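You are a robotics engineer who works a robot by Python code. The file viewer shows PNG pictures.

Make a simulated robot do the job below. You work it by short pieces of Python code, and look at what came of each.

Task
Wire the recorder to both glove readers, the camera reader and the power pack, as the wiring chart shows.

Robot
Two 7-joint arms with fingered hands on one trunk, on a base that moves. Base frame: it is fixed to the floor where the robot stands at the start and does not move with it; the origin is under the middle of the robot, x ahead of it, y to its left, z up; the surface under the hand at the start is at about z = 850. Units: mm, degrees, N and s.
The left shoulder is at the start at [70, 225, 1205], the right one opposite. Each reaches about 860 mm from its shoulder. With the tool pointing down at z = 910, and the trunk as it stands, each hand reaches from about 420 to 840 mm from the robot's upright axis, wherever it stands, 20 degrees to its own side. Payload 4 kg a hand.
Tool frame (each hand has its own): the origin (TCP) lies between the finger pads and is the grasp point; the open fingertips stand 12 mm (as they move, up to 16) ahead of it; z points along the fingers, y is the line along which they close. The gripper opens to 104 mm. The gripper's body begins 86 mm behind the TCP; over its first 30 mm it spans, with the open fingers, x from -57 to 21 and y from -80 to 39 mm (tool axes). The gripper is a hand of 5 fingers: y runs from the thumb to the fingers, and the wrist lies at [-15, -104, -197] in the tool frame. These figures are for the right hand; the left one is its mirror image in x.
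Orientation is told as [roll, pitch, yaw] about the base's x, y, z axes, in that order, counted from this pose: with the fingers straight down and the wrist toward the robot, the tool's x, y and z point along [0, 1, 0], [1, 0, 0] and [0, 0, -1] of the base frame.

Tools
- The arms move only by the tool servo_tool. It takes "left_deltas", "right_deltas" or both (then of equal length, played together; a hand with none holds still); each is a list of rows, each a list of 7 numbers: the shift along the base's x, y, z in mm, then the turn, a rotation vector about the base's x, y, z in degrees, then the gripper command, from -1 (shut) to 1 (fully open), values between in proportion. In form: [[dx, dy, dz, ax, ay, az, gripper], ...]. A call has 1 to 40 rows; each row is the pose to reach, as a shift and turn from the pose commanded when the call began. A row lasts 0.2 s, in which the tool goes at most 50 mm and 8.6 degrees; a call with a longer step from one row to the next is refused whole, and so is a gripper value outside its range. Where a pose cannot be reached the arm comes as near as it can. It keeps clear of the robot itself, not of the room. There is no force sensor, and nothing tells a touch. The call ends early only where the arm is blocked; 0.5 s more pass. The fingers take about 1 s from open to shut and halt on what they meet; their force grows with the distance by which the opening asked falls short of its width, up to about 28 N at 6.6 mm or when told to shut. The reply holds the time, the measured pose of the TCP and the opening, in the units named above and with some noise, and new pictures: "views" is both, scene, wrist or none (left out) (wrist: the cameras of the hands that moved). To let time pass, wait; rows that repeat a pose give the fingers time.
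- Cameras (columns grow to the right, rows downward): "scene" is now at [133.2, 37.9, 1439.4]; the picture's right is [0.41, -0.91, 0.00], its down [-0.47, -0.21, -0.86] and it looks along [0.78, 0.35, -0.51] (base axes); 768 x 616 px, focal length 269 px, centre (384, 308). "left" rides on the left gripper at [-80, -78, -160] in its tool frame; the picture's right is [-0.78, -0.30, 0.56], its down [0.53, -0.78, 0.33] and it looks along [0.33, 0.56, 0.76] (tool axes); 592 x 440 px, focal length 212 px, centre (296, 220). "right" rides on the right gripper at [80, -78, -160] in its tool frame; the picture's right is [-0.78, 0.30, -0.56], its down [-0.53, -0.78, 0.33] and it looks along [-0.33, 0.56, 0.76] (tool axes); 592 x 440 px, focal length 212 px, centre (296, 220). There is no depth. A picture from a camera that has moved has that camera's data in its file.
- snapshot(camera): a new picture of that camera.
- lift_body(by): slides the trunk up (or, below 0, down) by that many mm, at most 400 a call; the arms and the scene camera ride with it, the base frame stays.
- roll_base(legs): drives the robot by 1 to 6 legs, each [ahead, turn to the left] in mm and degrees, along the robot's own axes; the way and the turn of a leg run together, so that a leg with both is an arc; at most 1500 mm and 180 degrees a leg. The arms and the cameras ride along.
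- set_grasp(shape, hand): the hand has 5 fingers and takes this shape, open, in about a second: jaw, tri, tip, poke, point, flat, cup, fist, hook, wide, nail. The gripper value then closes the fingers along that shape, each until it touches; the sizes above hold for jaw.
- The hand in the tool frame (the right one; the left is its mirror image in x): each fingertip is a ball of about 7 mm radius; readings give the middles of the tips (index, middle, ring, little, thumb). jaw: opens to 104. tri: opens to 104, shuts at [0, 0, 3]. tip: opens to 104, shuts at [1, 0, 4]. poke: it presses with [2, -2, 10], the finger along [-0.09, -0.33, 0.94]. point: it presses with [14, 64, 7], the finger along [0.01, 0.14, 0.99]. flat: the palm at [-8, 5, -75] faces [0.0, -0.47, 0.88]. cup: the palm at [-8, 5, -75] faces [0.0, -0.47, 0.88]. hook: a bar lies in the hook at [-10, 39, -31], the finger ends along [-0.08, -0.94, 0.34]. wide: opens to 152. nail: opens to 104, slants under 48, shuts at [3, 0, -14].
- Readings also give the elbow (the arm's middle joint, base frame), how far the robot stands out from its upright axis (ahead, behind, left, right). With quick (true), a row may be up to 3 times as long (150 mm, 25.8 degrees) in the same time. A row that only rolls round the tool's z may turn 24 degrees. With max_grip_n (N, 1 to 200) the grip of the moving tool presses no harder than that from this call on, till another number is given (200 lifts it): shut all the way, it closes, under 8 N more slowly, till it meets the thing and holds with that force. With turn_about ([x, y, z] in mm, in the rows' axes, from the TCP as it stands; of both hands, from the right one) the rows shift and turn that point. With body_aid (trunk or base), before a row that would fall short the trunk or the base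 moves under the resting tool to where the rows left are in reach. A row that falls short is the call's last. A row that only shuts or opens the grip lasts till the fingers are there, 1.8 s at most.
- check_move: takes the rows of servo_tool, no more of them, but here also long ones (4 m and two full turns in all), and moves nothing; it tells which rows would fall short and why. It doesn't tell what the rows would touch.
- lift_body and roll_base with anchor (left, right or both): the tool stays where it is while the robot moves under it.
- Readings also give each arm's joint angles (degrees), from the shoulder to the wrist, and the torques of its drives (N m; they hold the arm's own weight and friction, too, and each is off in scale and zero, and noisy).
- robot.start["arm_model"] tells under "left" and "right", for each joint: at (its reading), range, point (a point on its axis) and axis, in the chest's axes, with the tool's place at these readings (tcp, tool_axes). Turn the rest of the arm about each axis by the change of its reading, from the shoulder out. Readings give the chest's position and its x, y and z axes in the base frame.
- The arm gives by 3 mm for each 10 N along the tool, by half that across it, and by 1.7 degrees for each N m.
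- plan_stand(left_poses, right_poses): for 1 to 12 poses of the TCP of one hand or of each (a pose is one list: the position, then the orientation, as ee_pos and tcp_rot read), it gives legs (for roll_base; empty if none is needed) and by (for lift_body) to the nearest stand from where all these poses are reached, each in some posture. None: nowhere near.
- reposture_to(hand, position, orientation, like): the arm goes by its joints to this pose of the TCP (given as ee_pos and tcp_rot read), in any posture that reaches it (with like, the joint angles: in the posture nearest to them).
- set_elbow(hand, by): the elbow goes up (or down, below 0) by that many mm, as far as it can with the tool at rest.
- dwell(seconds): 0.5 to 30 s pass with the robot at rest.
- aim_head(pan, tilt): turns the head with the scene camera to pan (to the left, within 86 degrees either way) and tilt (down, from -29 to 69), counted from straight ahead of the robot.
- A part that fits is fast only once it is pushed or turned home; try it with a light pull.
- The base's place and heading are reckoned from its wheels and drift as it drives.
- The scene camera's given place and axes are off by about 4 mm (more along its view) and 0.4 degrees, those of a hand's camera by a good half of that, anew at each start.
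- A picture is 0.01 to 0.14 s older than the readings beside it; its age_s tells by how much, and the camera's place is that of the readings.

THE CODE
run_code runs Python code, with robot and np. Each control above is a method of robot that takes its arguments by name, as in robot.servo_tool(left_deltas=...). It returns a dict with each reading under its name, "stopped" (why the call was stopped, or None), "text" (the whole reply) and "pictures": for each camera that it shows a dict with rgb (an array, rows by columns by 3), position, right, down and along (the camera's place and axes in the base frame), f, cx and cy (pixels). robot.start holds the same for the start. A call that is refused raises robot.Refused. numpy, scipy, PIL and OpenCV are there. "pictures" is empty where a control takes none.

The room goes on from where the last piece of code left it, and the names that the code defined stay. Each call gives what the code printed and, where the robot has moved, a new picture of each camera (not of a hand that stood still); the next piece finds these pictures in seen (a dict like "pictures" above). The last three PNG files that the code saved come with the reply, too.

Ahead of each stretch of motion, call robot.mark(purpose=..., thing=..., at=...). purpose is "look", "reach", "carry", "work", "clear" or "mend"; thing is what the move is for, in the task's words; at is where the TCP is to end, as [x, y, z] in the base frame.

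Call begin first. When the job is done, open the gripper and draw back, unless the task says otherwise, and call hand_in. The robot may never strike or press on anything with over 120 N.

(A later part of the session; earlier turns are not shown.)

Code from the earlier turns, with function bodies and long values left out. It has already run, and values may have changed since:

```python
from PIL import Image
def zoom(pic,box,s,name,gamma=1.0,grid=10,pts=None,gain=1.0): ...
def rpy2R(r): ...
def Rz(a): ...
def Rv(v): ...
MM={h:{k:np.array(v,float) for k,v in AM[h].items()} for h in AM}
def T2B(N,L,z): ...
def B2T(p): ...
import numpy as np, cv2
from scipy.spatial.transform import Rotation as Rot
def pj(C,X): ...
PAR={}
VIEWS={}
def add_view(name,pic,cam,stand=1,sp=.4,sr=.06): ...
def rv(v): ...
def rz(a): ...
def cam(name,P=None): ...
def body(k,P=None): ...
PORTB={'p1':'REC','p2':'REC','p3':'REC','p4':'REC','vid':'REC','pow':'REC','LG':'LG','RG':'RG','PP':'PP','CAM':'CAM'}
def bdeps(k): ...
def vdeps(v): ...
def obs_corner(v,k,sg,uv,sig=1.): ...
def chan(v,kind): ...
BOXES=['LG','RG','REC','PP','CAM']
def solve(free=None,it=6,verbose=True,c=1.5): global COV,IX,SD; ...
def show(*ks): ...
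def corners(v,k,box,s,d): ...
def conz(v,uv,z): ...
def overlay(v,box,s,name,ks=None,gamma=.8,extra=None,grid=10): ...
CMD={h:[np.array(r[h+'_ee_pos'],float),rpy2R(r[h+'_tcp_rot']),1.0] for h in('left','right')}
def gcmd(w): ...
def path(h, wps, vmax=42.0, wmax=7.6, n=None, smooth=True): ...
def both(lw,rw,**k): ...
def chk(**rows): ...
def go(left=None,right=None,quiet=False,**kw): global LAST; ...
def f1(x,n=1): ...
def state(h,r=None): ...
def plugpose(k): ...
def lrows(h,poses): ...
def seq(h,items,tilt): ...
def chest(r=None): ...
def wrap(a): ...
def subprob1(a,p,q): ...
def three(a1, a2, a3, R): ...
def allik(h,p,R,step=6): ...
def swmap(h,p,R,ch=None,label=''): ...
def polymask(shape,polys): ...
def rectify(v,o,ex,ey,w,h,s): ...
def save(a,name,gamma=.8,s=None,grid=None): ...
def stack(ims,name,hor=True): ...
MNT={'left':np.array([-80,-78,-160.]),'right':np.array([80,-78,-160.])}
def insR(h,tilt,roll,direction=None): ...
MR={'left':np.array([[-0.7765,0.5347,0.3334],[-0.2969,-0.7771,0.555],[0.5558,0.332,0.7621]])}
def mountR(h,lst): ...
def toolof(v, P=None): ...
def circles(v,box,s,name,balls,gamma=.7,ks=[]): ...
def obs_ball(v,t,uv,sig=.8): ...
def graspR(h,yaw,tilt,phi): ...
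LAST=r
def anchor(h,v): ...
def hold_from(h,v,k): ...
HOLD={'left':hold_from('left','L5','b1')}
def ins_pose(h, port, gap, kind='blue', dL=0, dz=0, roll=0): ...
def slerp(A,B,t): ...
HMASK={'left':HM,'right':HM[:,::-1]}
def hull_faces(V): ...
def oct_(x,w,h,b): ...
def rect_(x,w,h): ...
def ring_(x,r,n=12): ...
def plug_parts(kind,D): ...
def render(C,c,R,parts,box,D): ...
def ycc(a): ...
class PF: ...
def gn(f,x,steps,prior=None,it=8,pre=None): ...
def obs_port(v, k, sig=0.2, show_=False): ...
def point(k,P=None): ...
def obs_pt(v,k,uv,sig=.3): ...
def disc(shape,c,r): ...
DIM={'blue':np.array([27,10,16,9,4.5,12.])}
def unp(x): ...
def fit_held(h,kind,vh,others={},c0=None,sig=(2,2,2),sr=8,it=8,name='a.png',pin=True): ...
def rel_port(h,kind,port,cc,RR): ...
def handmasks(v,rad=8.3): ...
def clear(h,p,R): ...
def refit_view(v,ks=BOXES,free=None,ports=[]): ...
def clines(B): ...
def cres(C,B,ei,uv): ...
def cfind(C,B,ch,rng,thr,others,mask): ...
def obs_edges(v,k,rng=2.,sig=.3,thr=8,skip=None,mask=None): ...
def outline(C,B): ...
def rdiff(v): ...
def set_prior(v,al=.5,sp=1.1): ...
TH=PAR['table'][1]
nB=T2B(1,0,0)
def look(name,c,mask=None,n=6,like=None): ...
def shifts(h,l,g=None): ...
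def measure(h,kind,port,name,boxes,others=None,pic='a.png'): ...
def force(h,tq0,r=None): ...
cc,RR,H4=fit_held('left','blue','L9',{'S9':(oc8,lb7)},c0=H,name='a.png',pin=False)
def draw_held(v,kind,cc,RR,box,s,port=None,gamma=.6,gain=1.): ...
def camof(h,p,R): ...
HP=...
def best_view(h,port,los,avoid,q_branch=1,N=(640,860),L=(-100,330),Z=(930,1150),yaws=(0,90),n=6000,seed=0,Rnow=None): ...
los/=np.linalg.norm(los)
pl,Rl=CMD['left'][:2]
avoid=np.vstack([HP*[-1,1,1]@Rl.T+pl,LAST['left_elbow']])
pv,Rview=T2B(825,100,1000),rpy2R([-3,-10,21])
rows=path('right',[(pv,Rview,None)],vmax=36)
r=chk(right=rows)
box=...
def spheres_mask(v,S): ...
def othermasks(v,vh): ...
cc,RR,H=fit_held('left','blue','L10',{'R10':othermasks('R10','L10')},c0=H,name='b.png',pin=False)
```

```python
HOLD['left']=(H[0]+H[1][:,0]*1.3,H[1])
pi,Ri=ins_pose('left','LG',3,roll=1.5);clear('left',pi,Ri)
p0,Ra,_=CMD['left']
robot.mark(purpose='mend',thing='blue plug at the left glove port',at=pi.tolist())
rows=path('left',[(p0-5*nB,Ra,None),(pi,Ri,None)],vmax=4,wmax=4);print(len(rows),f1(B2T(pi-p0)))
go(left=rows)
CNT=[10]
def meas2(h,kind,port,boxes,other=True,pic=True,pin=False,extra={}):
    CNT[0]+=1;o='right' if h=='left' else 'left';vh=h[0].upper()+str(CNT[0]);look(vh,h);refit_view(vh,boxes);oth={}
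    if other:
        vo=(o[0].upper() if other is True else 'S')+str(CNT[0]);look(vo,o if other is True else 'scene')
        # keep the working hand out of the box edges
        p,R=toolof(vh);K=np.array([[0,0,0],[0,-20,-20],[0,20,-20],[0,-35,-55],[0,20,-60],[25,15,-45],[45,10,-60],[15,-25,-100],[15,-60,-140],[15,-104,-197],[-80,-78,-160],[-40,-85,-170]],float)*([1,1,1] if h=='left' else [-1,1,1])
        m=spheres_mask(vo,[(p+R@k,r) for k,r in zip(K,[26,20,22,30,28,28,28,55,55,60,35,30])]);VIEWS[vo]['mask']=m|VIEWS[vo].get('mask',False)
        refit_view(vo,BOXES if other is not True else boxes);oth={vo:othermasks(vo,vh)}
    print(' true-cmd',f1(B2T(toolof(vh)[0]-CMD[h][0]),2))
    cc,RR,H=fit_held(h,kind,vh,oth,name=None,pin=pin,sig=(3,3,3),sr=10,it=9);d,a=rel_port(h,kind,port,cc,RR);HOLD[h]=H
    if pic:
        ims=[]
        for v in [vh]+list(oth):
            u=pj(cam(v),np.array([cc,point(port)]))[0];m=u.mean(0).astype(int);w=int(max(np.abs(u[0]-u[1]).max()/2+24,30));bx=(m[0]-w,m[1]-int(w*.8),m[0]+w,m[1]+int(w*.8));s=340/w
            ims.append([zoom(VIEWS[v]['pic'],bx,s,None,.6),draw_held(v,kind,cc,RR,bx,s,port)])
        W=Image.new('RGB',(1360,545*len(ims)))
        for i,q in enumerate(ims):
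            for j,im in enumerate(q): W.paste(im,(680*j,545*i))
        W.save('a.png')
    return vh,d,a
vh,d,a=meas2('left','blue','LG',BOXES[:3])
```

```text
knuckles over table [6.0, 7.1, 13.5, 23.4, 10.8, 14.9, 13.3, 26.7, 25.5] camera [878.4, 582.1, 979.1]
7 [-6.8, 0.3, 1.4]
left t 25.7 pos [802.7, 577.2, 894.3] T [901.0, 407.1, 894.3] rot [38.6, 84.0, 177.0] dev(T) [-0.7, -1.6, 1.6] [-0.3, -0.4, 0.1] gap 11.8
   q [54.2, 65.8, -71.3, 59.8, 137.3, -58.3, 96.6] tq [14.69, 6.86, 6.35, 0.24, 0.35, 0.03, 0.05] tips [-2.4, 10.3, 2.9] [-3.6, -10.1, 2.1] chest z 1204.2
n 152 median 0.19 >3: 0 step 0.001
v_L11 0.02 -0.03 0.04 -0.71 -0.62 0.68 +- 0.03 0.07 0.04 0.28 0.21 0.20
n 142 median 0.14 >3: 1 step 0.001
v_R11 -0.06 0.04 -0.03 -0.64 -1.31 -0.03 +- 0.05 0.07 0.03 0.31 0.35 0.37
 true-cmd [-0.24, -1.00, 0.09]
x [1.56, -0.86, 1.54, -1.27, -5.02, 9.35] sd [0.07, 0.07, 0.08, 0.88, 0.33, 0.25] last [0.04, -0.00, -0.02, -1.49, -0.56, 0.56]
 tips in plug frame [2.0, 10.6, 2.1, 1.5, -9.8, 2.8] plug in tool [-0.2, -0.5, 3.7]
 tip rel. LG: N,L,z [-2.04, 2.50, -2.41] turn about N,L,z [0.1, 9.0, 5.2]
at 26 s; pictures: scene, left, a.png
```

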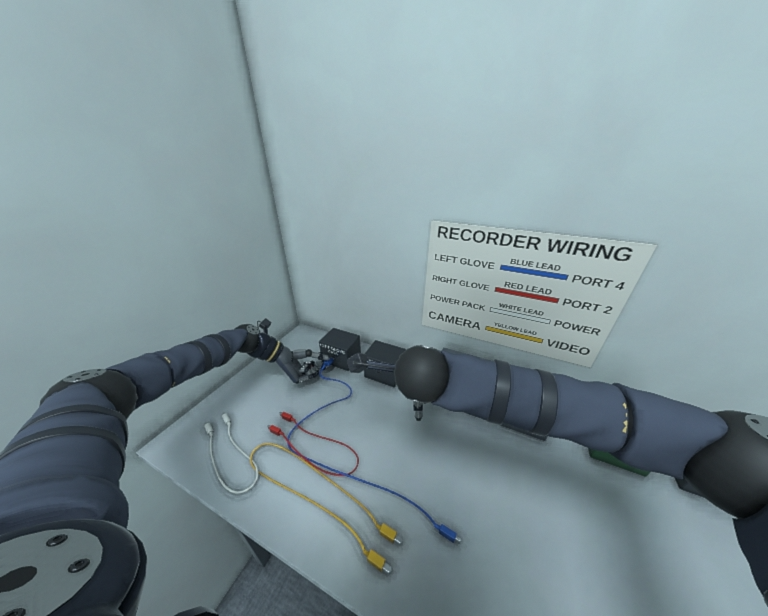

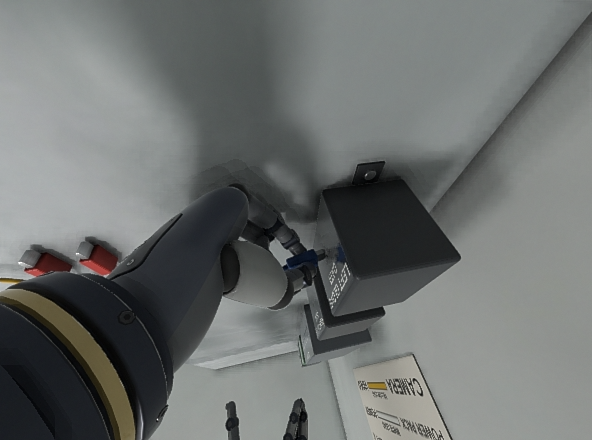

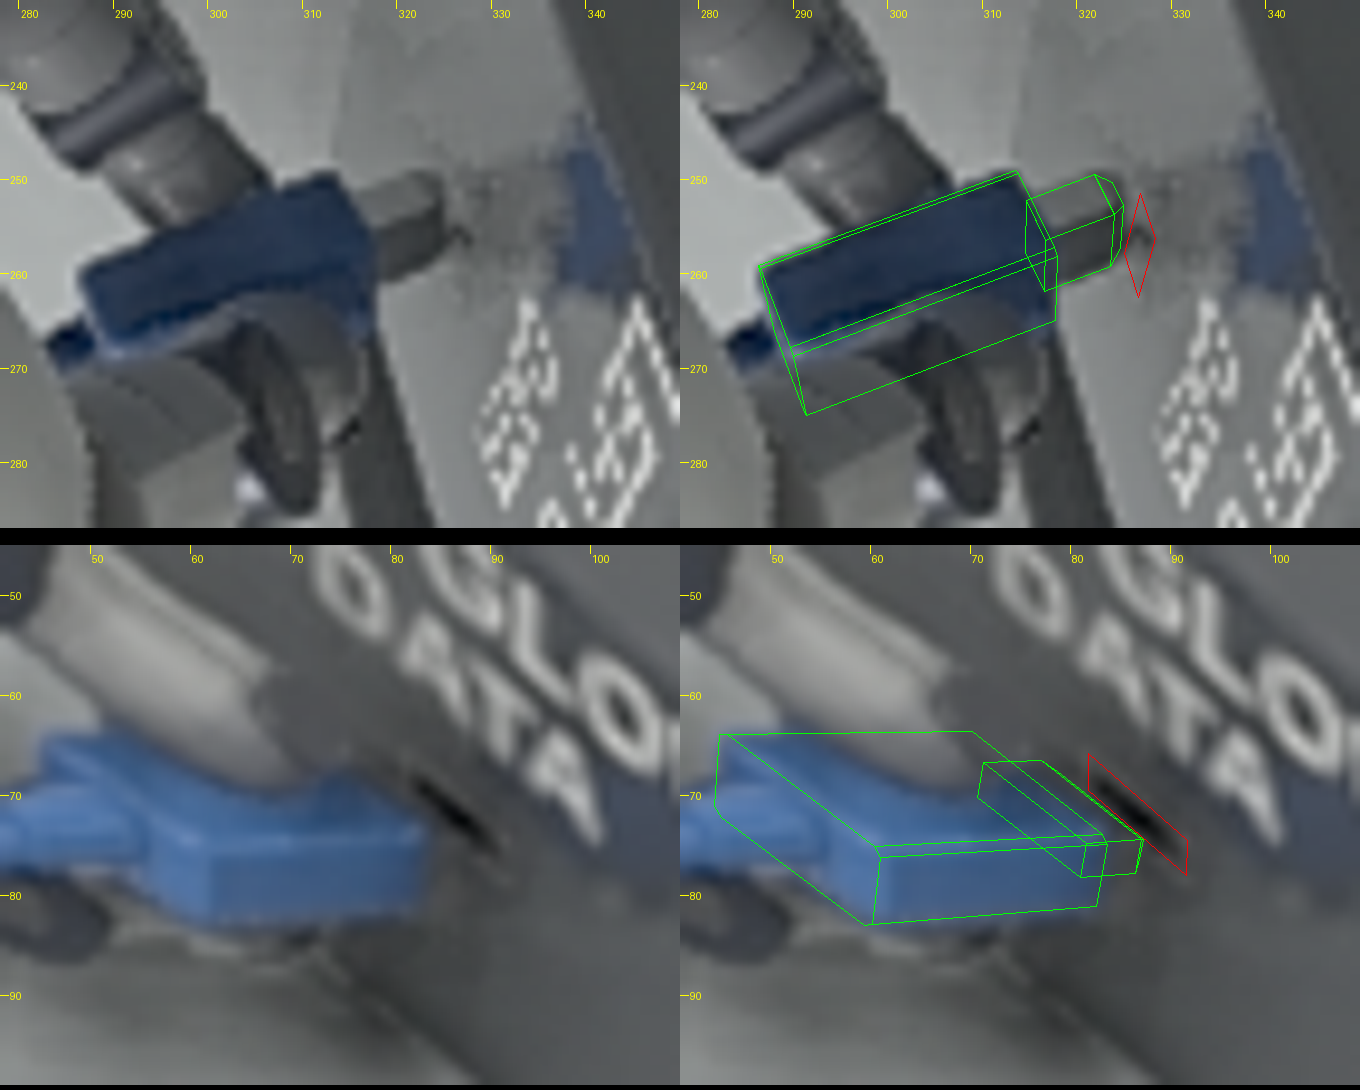

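```python
cc,RR,H=fit_held('left','blue','L11',{'R11':othermasks('R11','L11')},name=None,pin=False);rel_port('left','blue','LG',cc,RR);HOLD['left']=H
anchor('left','L11')
pi,Ri=ins_pose('left','LG',2);clear('left',pi,Ri)
rows=path('left',[(pi,Ri,None)],vmax=4,wmax=4);print(len(rows),f1(B2T(pi-CMD['left'][0])))
```

```text
x [0.14, -0.06, -0.08, -3.28, -1.12, 1.16] sd [0.06, 0.06, 0.08, 0.74, 0.32, 0.23] last [-0.00, -0.01, -0.01, -0.08, 0.02, -0.01]
 tips in plug frame [2.2, 10.5, 2.8, 1.2, -9.9, 2.3] plug in tool [-0.3, -0.5, 3.8]
 tip rel. LG: N,L,z [-2.00, 2.85, -2.82] turn about N,L,z [-3.2, 10.0, 6.6]
anchor shift [-0.24, -1.00, 0.09] [-0.15, -0.32, 0.08]
 knuckles over table [4.3, 2.5, 5.7, 12.3, 3.8, 4.9, 10.2, 13.2, 24.5] camera [881.8, 578.7, 983.1]
6 [-0.1, -0.2, -1.3]
at 26 s; pictures: none, as the robot has not moved
```

```python
def aim(h,kind,port,tip,ang=(0,0,0)):
    c,Rp=HOLD[h];Rb=body(PORTB[port])[1];D=DIM[kind]
    Rw=Rb@Rv(ang)@Rv([(-90 if h=='left' else 90)*(kind!='white'),0,0]);R=Rw@Rp.T
    cw=point(port)+Rb@np.array(tip,float)-Rw[:,0]*(D[0]/2+D[3])
    return cw-R@c,R
pi,Ri=aim('left','blue','LG',(-1.8,0,0),(-1.5,2.5,1.5));clear('left',pi,Ri)
rows=path('left',[(pi,Ri,None)],vmax=4,wmax=4)
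go(left=rows)
vh,d,a=meas2('left','blue','LG',BOXES[:3])
```

```text
knuckles over table [4.8, 3.8, 7.9, 15.4, 5.2, 7.2, 10.5, 16.4, 25.4] camera [881.3, 579.9, 980.5]
left t 26.8 pos [802.7, 577.3, 894.0] T [901.0, 407.2, 894.0] rot [-59.7, 86.4, 73.9] dev(T) [-0.5, 0.3, 1.5] [-0.3, 0.2, 0.0] gap 12.7
   q [51.4, 64.3, -68.0, 56.6, 139.9, -59.2, 84.4] tq [14.84, 6.98, 6.21, 0.15, 0.45, -0.01, 0.02] tips [-2.4, 10.3, 2.9] [-1.7, -10.9, 1.7] chest z 1204.2
n 158 median 0.14 >3: 0 step 0.003
v_L12 0.02 0.02 0.06 -0.72 0.44 1.52 +- 0.03 0.07 0.04 0.28 0.22 0.19
n 141 median 0.15 >3: 0 step 0.001
v_R12 -0.06 0.05 -0.04 -0.60 -1.33 0.08 +- 0.05 0.07 0.03 0.32 0.35 0.37
 true-cmd [0.17, 0.86, -0.01]
x [-0.84, 0.44, -0.07, 5.09, 1.04, -2.65] sd [0.07, 0.08, 0.09, 0.90, 0.40, 0.34] last [-0.03, -0.03, -0.02, 0.02, 0.28, -0.31]
 tips in plug frame [2.5, 10.4, 2.0, 0.6, -10.8, 2.7] plug in tool [0.5, -0.2, 3.5]
 tip rel. LG: N,L,z [-2.46, 0.33, 0.54] turn about N,L,z [3.4, 0.1, 0.4]
at 27 s; pictures: scene, left, a.png
```

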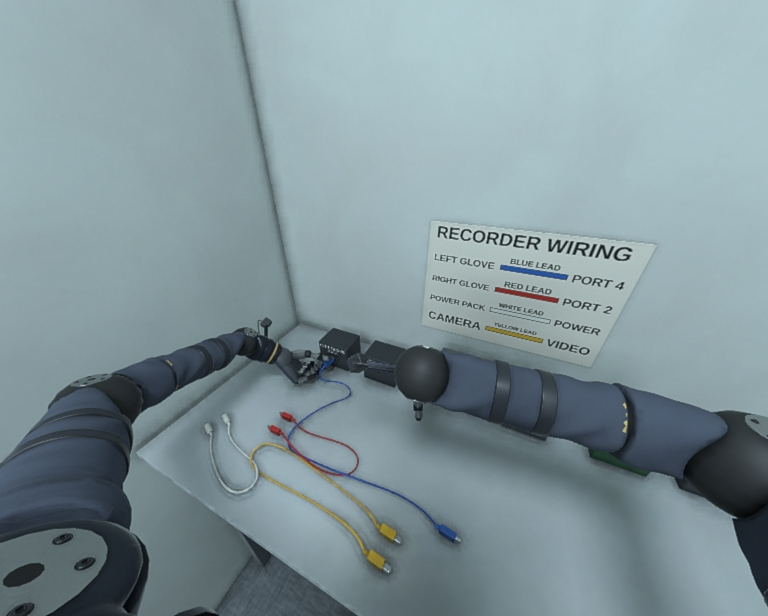

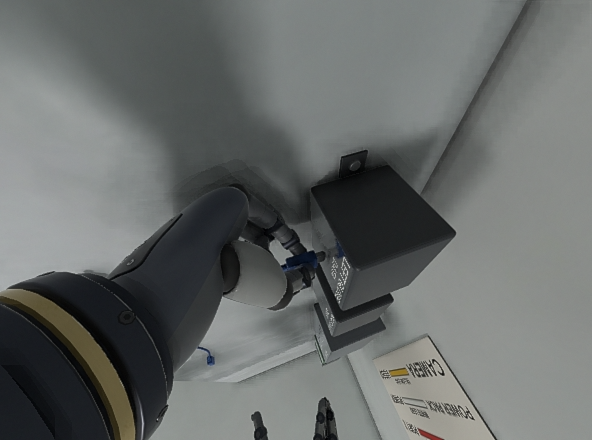

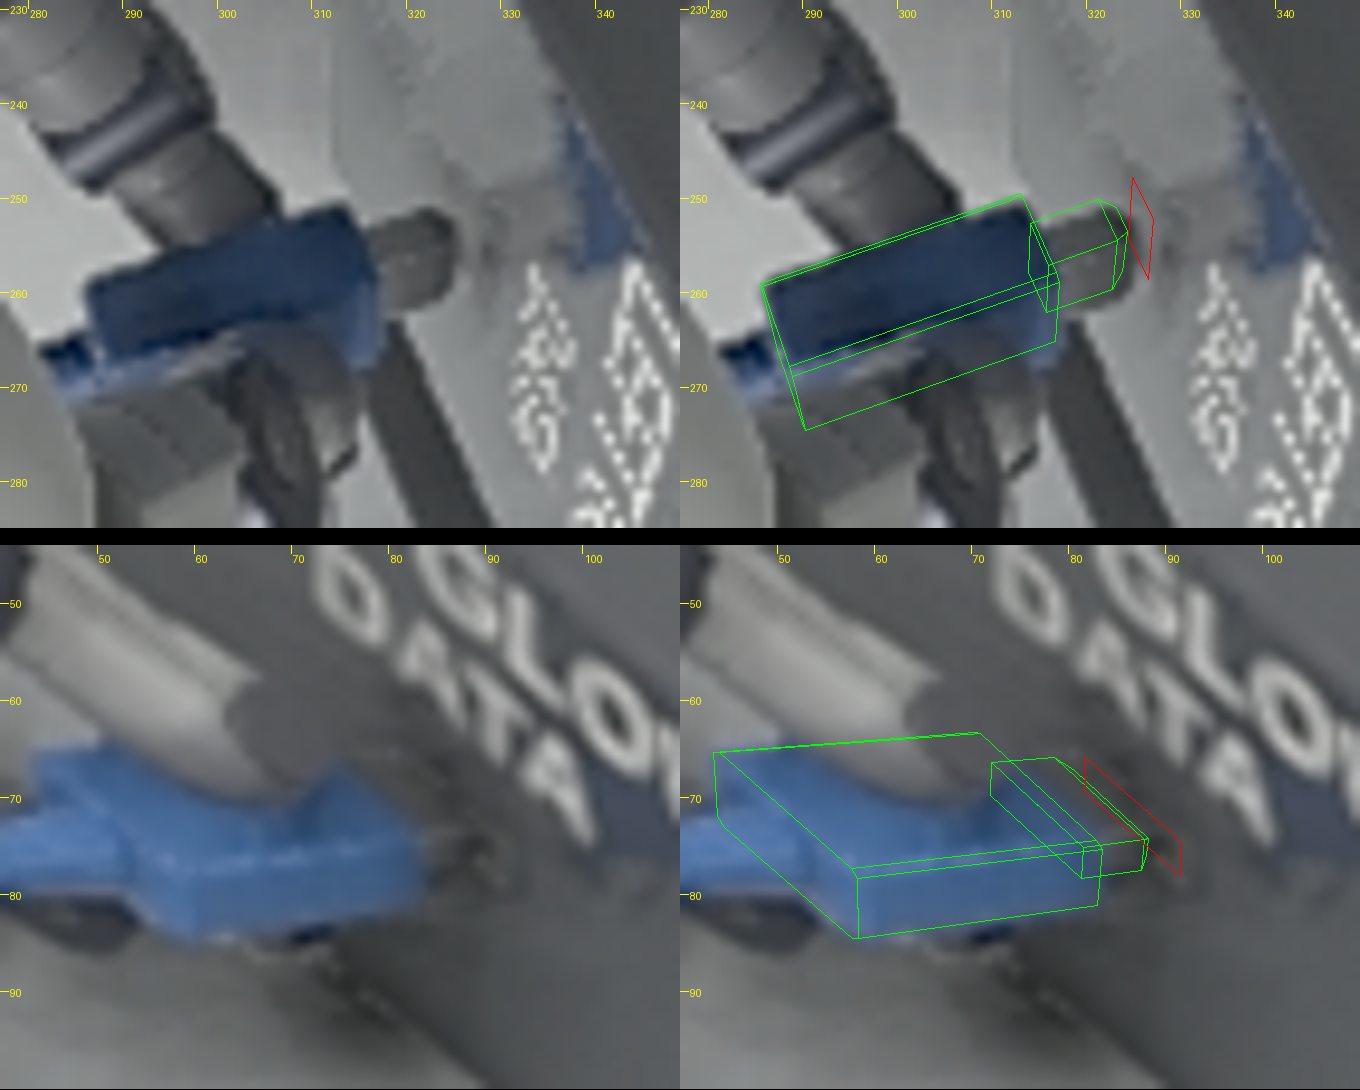

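```python
def _res(s,c,R,D,reweight=False):
    r=s.model(c,R,D);sg=[5.,2.,2.]
    if reweight:
        s.w=None;r=s.model(c,R,D);s.w=[1/(1+(r[i]/sg[i]/getattr(s,'cs',1.5))**2) for i in range(3)];r=s.model(c,R,D)
    w=s.w or [1,1,1]
    return np.concatenate([r[i]*np.sqrt(w[i])/sg[i] for i in range(3)])/2.5
PF.res=_res
def fit_held(h,kind,vh,others={},c0=None,sig=(3,3,3),sr=12,it=14,name='a.png',pin=False,quiet=False):
    p,R=toolof(vh);ch,Rh=c0 or HOLD[h];D=DIM[kind];c=p+R@ch;Rp=R@Rh
    tips=VIEWS[vh]['tips'][[0,4]]@R.T+p
    pfs=[PF(vh,kind,c,Rp,D,*handmasks(vh),pad=7)]+[PF(v,kind,c,Rp,D,*m,pad=7) for v,m in others.items()]
    un=lambda x:(c+Rp@x[:3],Rp@rv(x[3:]),D)
    def prior(x):
        cc,RR,_=un(x);m=RR.T@(tips.mean(0)-cc)
        return np.r_[x[:3]/sig,x[3:]/sr,(m[1]-.3)/(.5 if pin else 1e3)]
    def pre(x,k):
        for q in pfs:
            q.cs=8 if k<4 else 4 if k<8 else 2.5
            if k in(2,4,6,9): q.setup(*un(x))
    x,sd,dx=gn(lambda x,rw:np.concatenate([q.res(*un(x),rw) for q in pfs]),np.zeros(6),[.3,.3,.4,2,2,1.2],prior,it,pre)
    cc,RR,_=un(x)
    if not quiet: print(' x',f1(x,2),'sd',f1(sd,2),'last',f1(dx,2))
    print(' tips in plug frame',f1((tips-cc)@RR),'plug in tool',f1(R.T@(cc-p)),'turn vs nominal',f1(Rot.from_matrix(NOM[h].T@R.T@RR).as_rotvec(degrees=True)))
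    if name: stack([q.picture(7 if q.I.shape[2]>35 else 12) for q in pfs],name,False)
    return cc,RR,(R.T@(cc-p),R.T@RR)
NOM={h:graspR(h,0,30,0).T for h in('left','right')}
cc,RR,H=fit_held('left','blue','L12',{'R12':othermasks('R12','L12')},name='c.png');rel_port('left','blue','LG',cc,RR);HOLD['left']=H
stack([draw_held('L12','blue',cc,RR,(280,235,340,285),11,'LG'),draw_held('R12','blue',cc,RR,(38,50,100,100),11,'LG')],'a.png')
ims=[zoom(VIEWS[v]['pic'],(268,215,330,292),5.5,None,.6) for v in('L5','L6','L7','L8','L9','L10','L11','L12')]
W=Image.new('RGB',(341*4,424*2))
for i,im in enumerate(ims): W.paste(im,(341*(i%4),424*(i//4)))
W.save('b.png')
```

```text
x [0.02, -0.18, -0.03, -0.41, 1.07, -1.80] sd [0.06, 0.06, 0.08, 0.76, 0.31, 0.20] last [0.00, 0.01, 0.00, 0.06, -0.00, -0.00]
 tips in plug frame [2.1, 10.6, 2.1, 0.9, -10.6, 2.7] plug in tool [0.5, -0.3, 3.5] turn vs nominal [-0.3, 2.9, -0.1]
 tip rel. LG: N,L,z [-2.45, -0.16, 1.38] turn about N,L,z [3.0, -1.7, -0.8]
at 27 s; pictures: c.png, a.png, b.png
```

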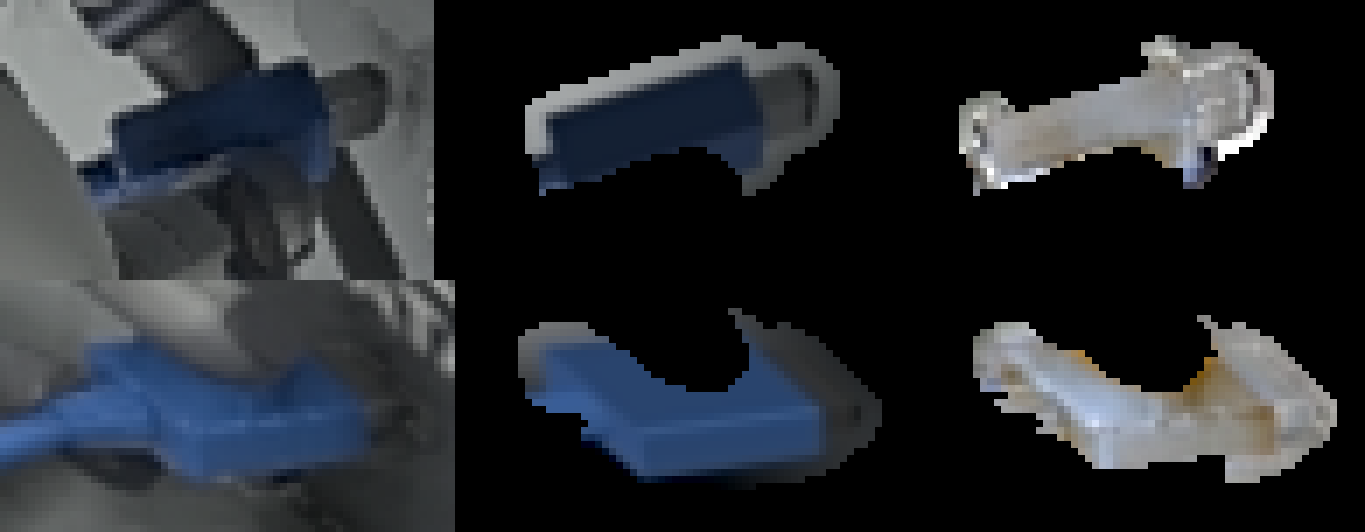

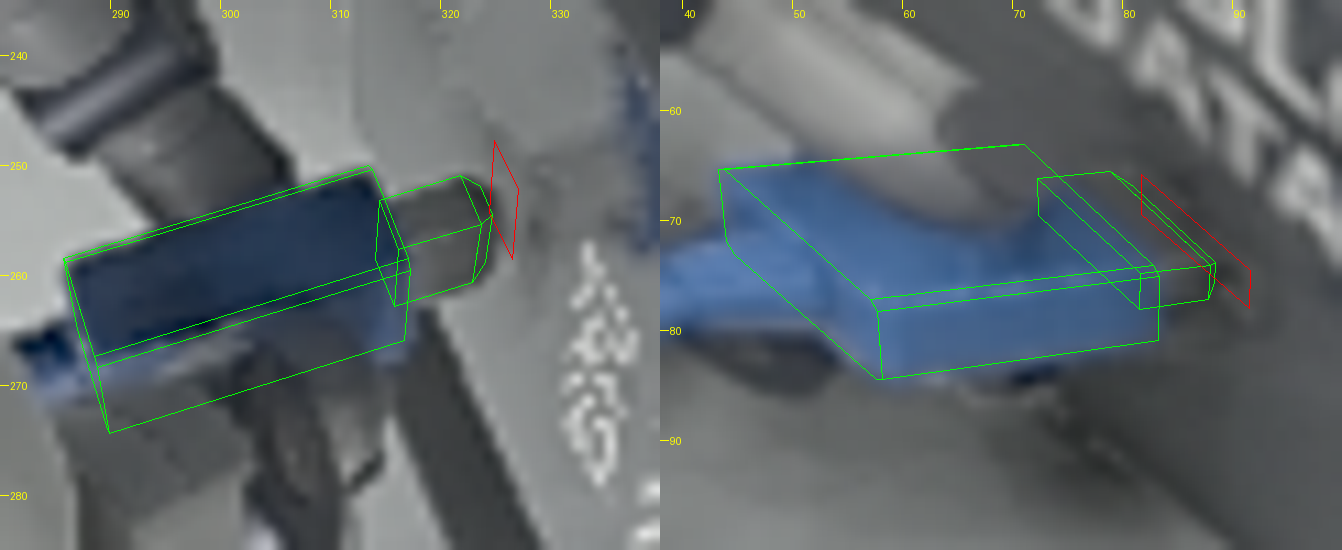

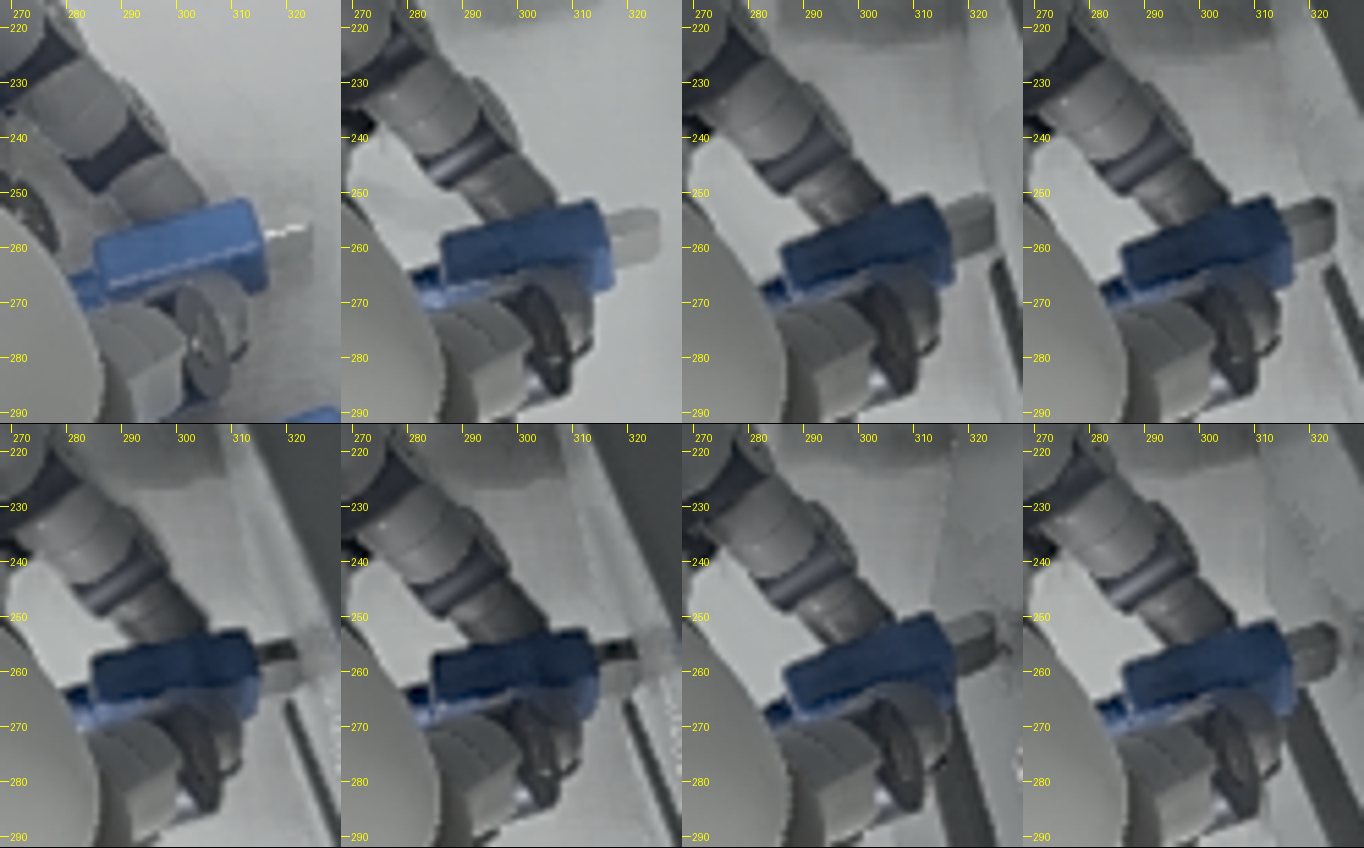

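```python
vh,d,a=meas2('left','blue','LG',BOXES[:3])
print(np.abs(VIEWS[vh]['pic']['f32']-VIEWS['L12']['pic']['f32'])[240:290,280:330].mean(),f1(VIEWS[vh]['pic']['position'],2),f1(VIEWS['L12']['pic']['position'],2))
print(robot.snapshot(camera='left')['taken'])
```

```text
n 155 median 0.14 >3: 0 step 0.006
v_L13 0.02 0.01 0.06 -0.74 0.41 1.52 +- 0.03 0.07 0.04 0.27 0.22 0.19
n 141 median 0.15 >3: 0 step 0.002
v_R13 -0.06 0.05 -0.04 -0.60 -1.32 0.08 +- 0.05 0.07 0.03 0.32 0.35 0.37
 true-cmd [0.18, 0.83, -0.01]
 x [-0.00, -0.06, -0.01, -0.28, -0.01, 0.02] sd [0.06, 0.06, 0.08, 0.76, 0.31, 0.20] last [0.01, 0.03, 0.02, 0.44, -0.06, -0.01]
 tips in plug frame [2.1, 10.7, 2.2, 0.9, -10.5, 2.6] plug in tool [0.5, -0.4, 3.5] turn vs nominal [-0.5, 2.9, -0.0]
 tip rel. LG: N,L,z [-2.45, -0.19, 1.43] turn about N,L,z [2.7, -1.7, -0.7]
0.3624 [750.20, 743.60, 978.30] [750.20, 743.60, 978.30]
at 27 s; pictures: a.png
```

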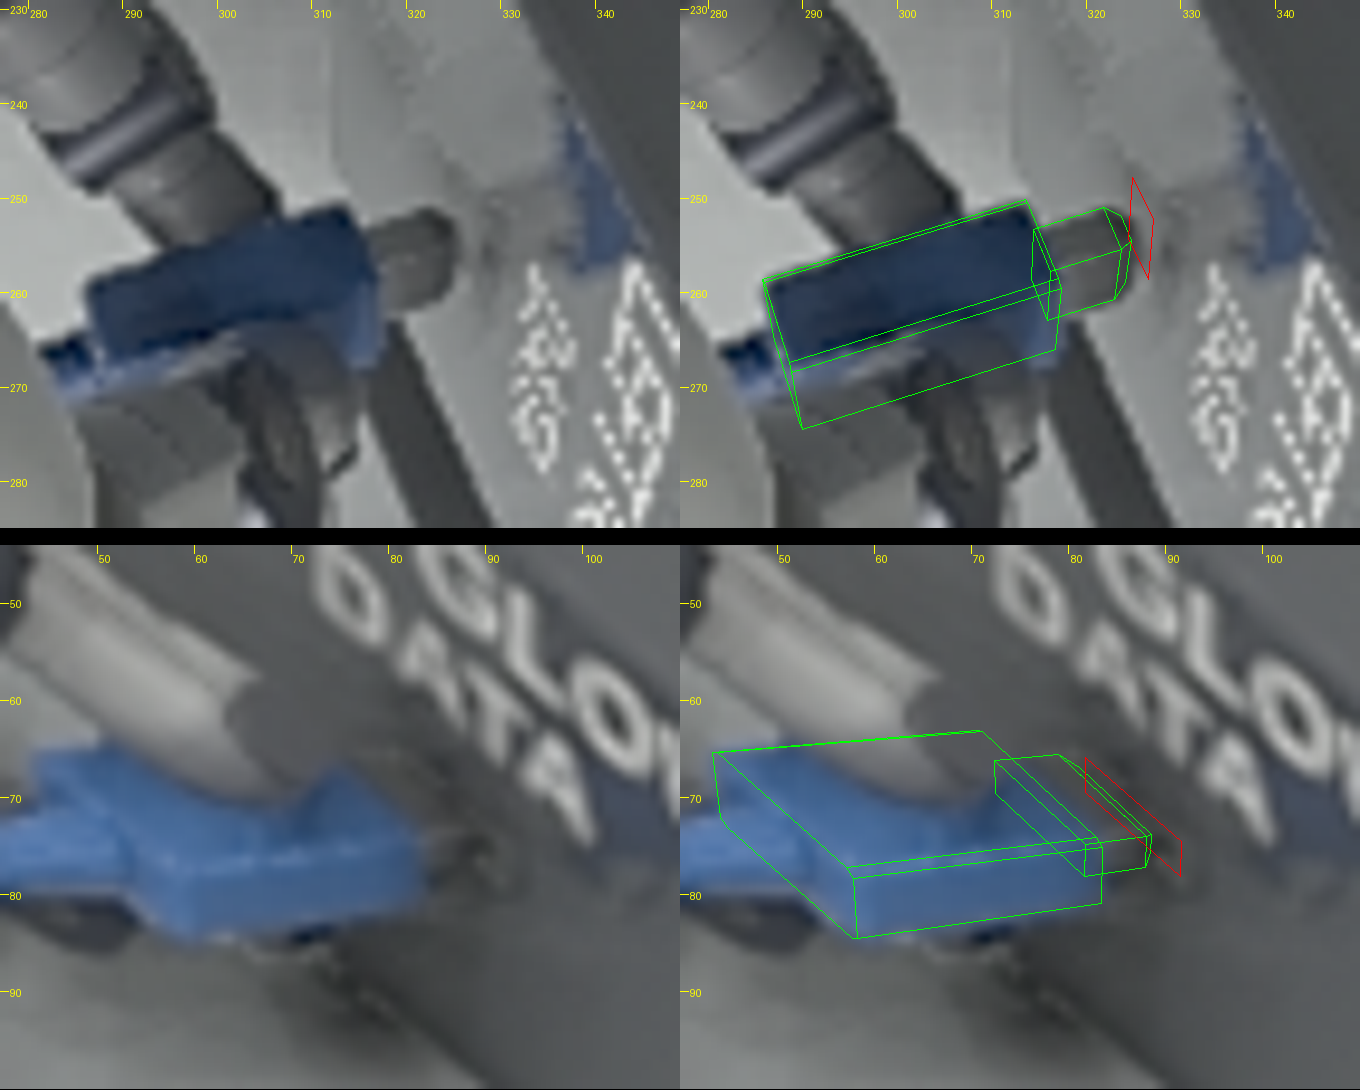

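```python
anchor('left',vh);tq0=np.array(LAST['left_joint torques'])
robot.mark(purpose='work',thing='blue plug into the left glove reader',at=(CMD['left'][0]+12*nB).tolist())
go(left=shifts('left',[(.6,.1,-1.5),(1.8,.1,-1.5),(3.2,0,-1.5),(4.6,0,-1.5),(6,-.1,-1.5)]))
print(force('left',tq0)[0])
vh,d,a=meas2('left','blue','LG',BOXES[:3])
```

```text
anchor shift [0.18, 0.83, -0.01] [-0.23, 0.17, -0.01]
left t 28.3 pos [807.1, 578.4, 892.3] T [905.5, 407.4, 892.3] rot [-58.3, 86.5, 75.2] dev(T) [-2.1, -0.3, 1.3] [-0.1, 0.1, -0.1] gap 11.8
   q [51.9, 63.3, -68.0, 55.0, 139.4, -59.8, 84.5] tq [17.16, 6.21, 7.22, 0.34, 0.65, 0.36, 0.07] tips [-2.4, 10.3, 2.9] [-2.2, -10.3, 2.1] chest z 1204.2
[ 2.5 -0.4  0.6]
n 154 median 0.16 >3: 0 step 0.01
v_L14 0.05 -0.04 -0.01 -0.59 1.10 -0.43 +- 0.03 0.07 0.04 0.27 0.22 0.19
n 141 median 0.13 >3: 0 step 0.001
v_R14 -0.07 0.05 -0.04 -0.69 -1.26 0.05 +- 0.05 0.07 0.03 0.31 0.33 0.38
 true-cmd [-1.67, 0.82, 0.23]
 x [-0.97, 0.46, -0.59, -1.96, 2.47, 0.01] sd [0.06, 0.05, 0.07, 0.61, 0.31, 0.21] last [0.01, 0.00, 0.01, 0.21, -0.09, -0.01]
 tips in plug frame [2.9, 10.1, 3.3, 2.4, -10.5, 2.9] plug in tool [1.6, 0.1, 3.5] turn vs nominal [-2.5, 5.4, 0.0]
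 tip rel. LG: N,L,z [0.90, -0.95, -0.41] turn about N,L,z [0.8, -1.5, -3.2]
at 28 s; pictures: scene, left, a.png
```

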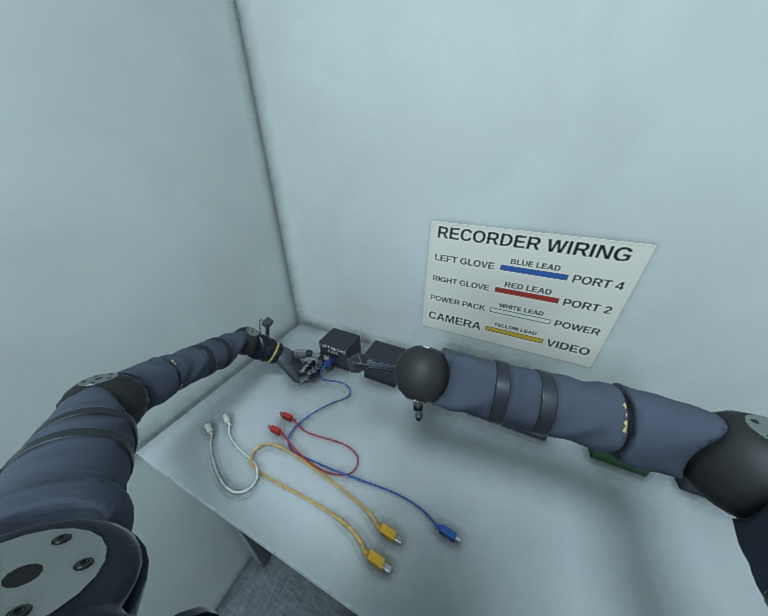

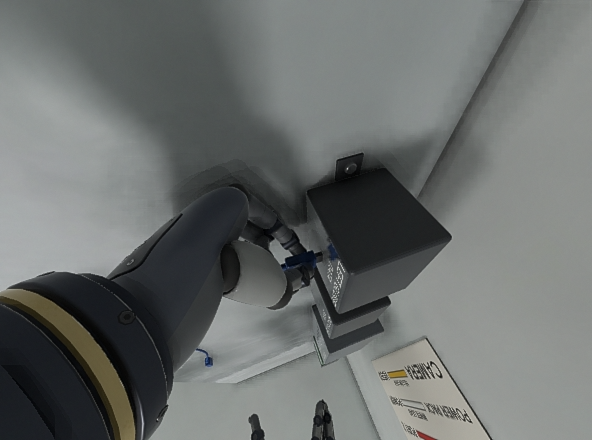

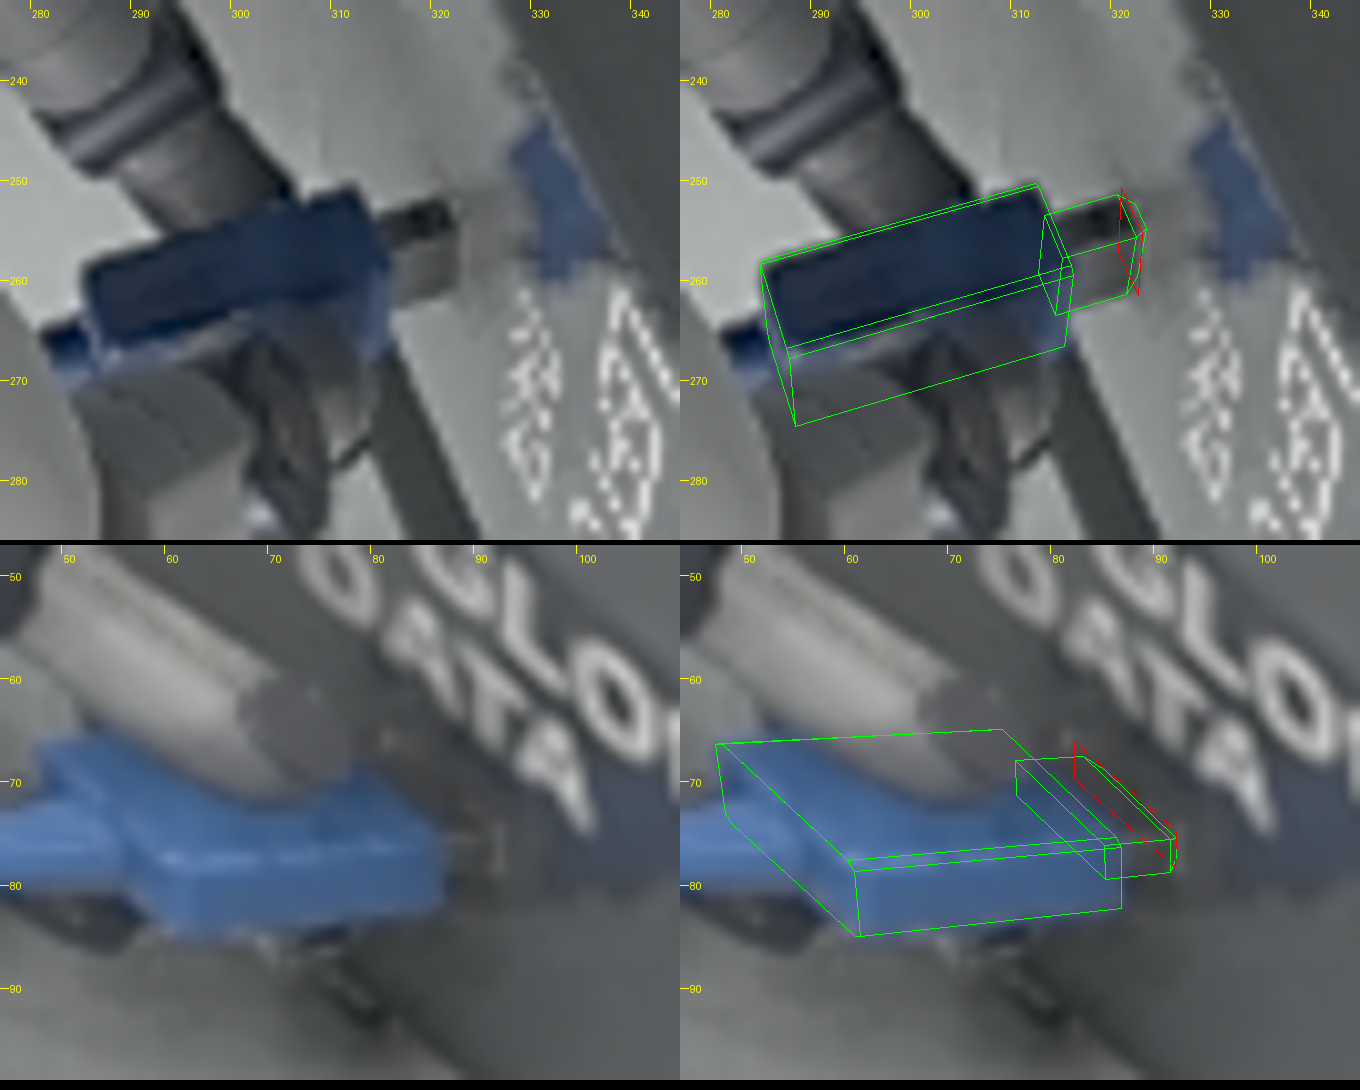

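```python
go(left=shifts('left',[(1.2,-.5,.1),(2.4,-1,.2),(3.7,-1.4,.3),(5,-1.8,.4)]))
print(force('left',tq0)[0])
vh,d,a=meas2('left','blue','LG',BOXES[:3])
```

```text
left t 29.7 pos [809.6, 579.8, 891.5] T [908.3, 408.2, 891.5] rot [-56.9, 86.4, 76.7] dev(T) [-4.4, 2.4, 0.1] [0.0, 0.2, 0.0] gap 9.7
   q [52.3, 62.5, -68.0, 53.8, 139.0, -60.2, 84.5] tq [18.75, 5.24, 8.12, 1.21, 0.98, 0.81, 0.23] tips [-1.0, 9.8, 2.6] [-0.5, -8.8, 1.8] chest z 1204.6
[ 6.3 -1.8  0.8]
n 156 median 0.14 >3: 0 step 0.012
v_L15 0.05 -0.01 0.05 -0.48 0.79 -0.12 +- 0.03 0.07 0.04 0.26 0.22 0.19
n 143 median 0.14 >3: 0 step 0.002
v_R15 -0.03 0.04 -0.05 -1.13 -1.35 0.05 +- 0.05 0.06 0.03 0.31 0.33 0.37
 true-cmd [-3.79, 2.59, -0.66]
 x [-1.23, 0.74, -0.32, 1.43, -1.62, -3.74] sd [0.06, 0.06, 0.08, 0.76, 0.34, 0.23] last [-0.01, -0.00, 0.01, 0.28, -0.08, -0.03]
 tips in plug frame [2.4, 9.1, 2.7, 2.7, -9.5, 2.7] plug in tool [2.9, 0.8, 3.1] turn vs nominal [-1.2, 3.7, -3.7]
 tip rel. LG: N,L,z [2.48, -0.65, -0.30] turn about N,L,z [2.2, -5.2, -1.6]
at 30 s; pictures: scene, a.png
```

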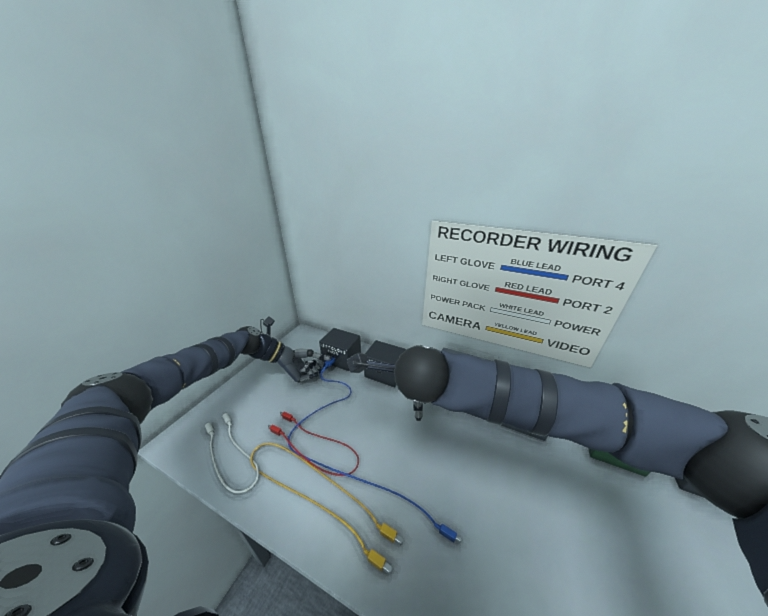

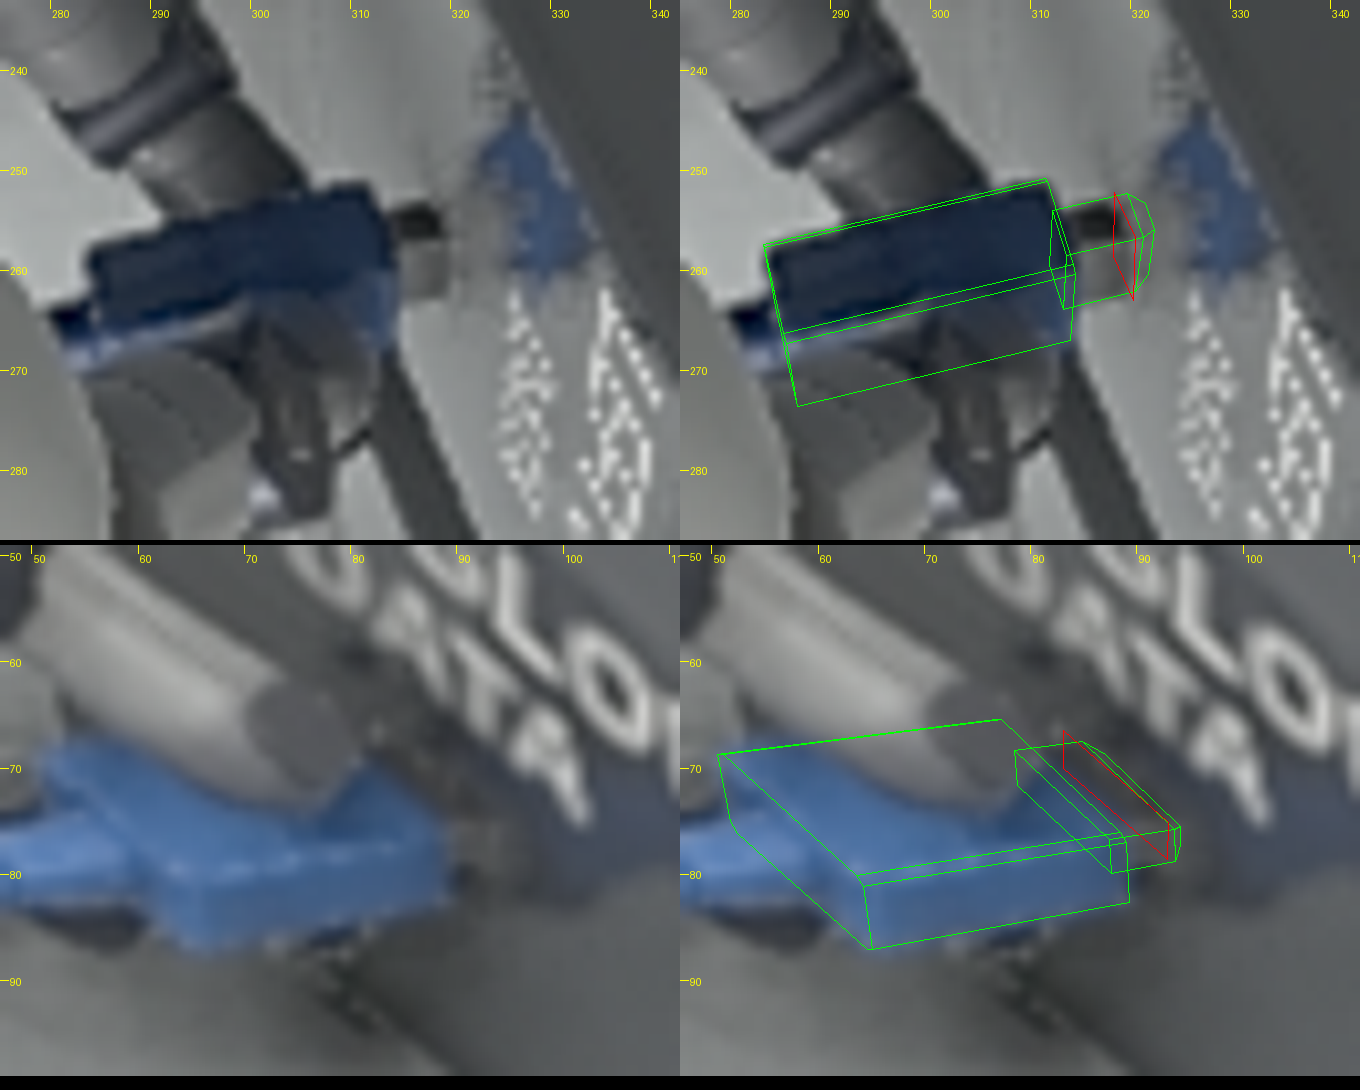

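```python
go(left=shifts('left',[(.8,-.3,1.4),(2.2,-.6,2.1),(3.8,-.9,2.3),(5.4,-1.2,2.5),(7,-1.5,2.6)]))
print(force('left',tq0)[0])
vh,d,a=meas2('left','blue','LG',BOXES[:3])
```

```text
left t 31.0 pos [814.9, 580.2, 892.3] T [913.5, 407.6, 892.3] rot [-50.5, 86.0, 82.9] dev(T) [-6.1, 3.3, -1.7] [0.6, 0.4, -0.2] gap 9.8
   q [53.4, 61.4, -68.1, 52.4, 137.7, -60.8, 85.2] tq [23.28, 4.56, 9.46, 1.75, 1.34, 1.06, 0.19] tips [-1.0, 9.8, 2.6] [0.2, -7.5, 0.9] chest z 1203.9
[ 8.1 -2.3  3.3]
n 144 median 0.17 >3: 1 step 0.005
v_L16 0.09 -0.00 0.04 0.08 0.75 0.11 +- 0.03 0.07 0.04 0.25 0.22 0.19
n 139 median 0.12 >3: 1 step 0.001
v_R16 -0.06 0.01 0.00 0.01 -0.15 0.17 +- 0.05 0.07 0.04 0.31 0.33 0.38
 true-cmd [-5.41, 4.05, -2.02]
 x [0.15, 1.08, 0.47, -1.50, -3.12, 3.19] sd [0.07, 0.06, 0.09, 0.79, 0.34, 0.25] last [0.05, 0.02, 0.02, 0.11, -0.03, 0.10]
 tips in plug frame [2.8, 7.9, 2.3, 1.0, -9.5, 2.3] plug in tool [2.4, 1.9, 2.8] turn vs nominal [-2.7, 0.6, -0.5]
 tip rel. LG: N,L,z [8.20, 1.04, -1.38] turn about N,L,z [1.0, -1.8, 1.5]
at 31 s; pictures: scene, left, a.png
```

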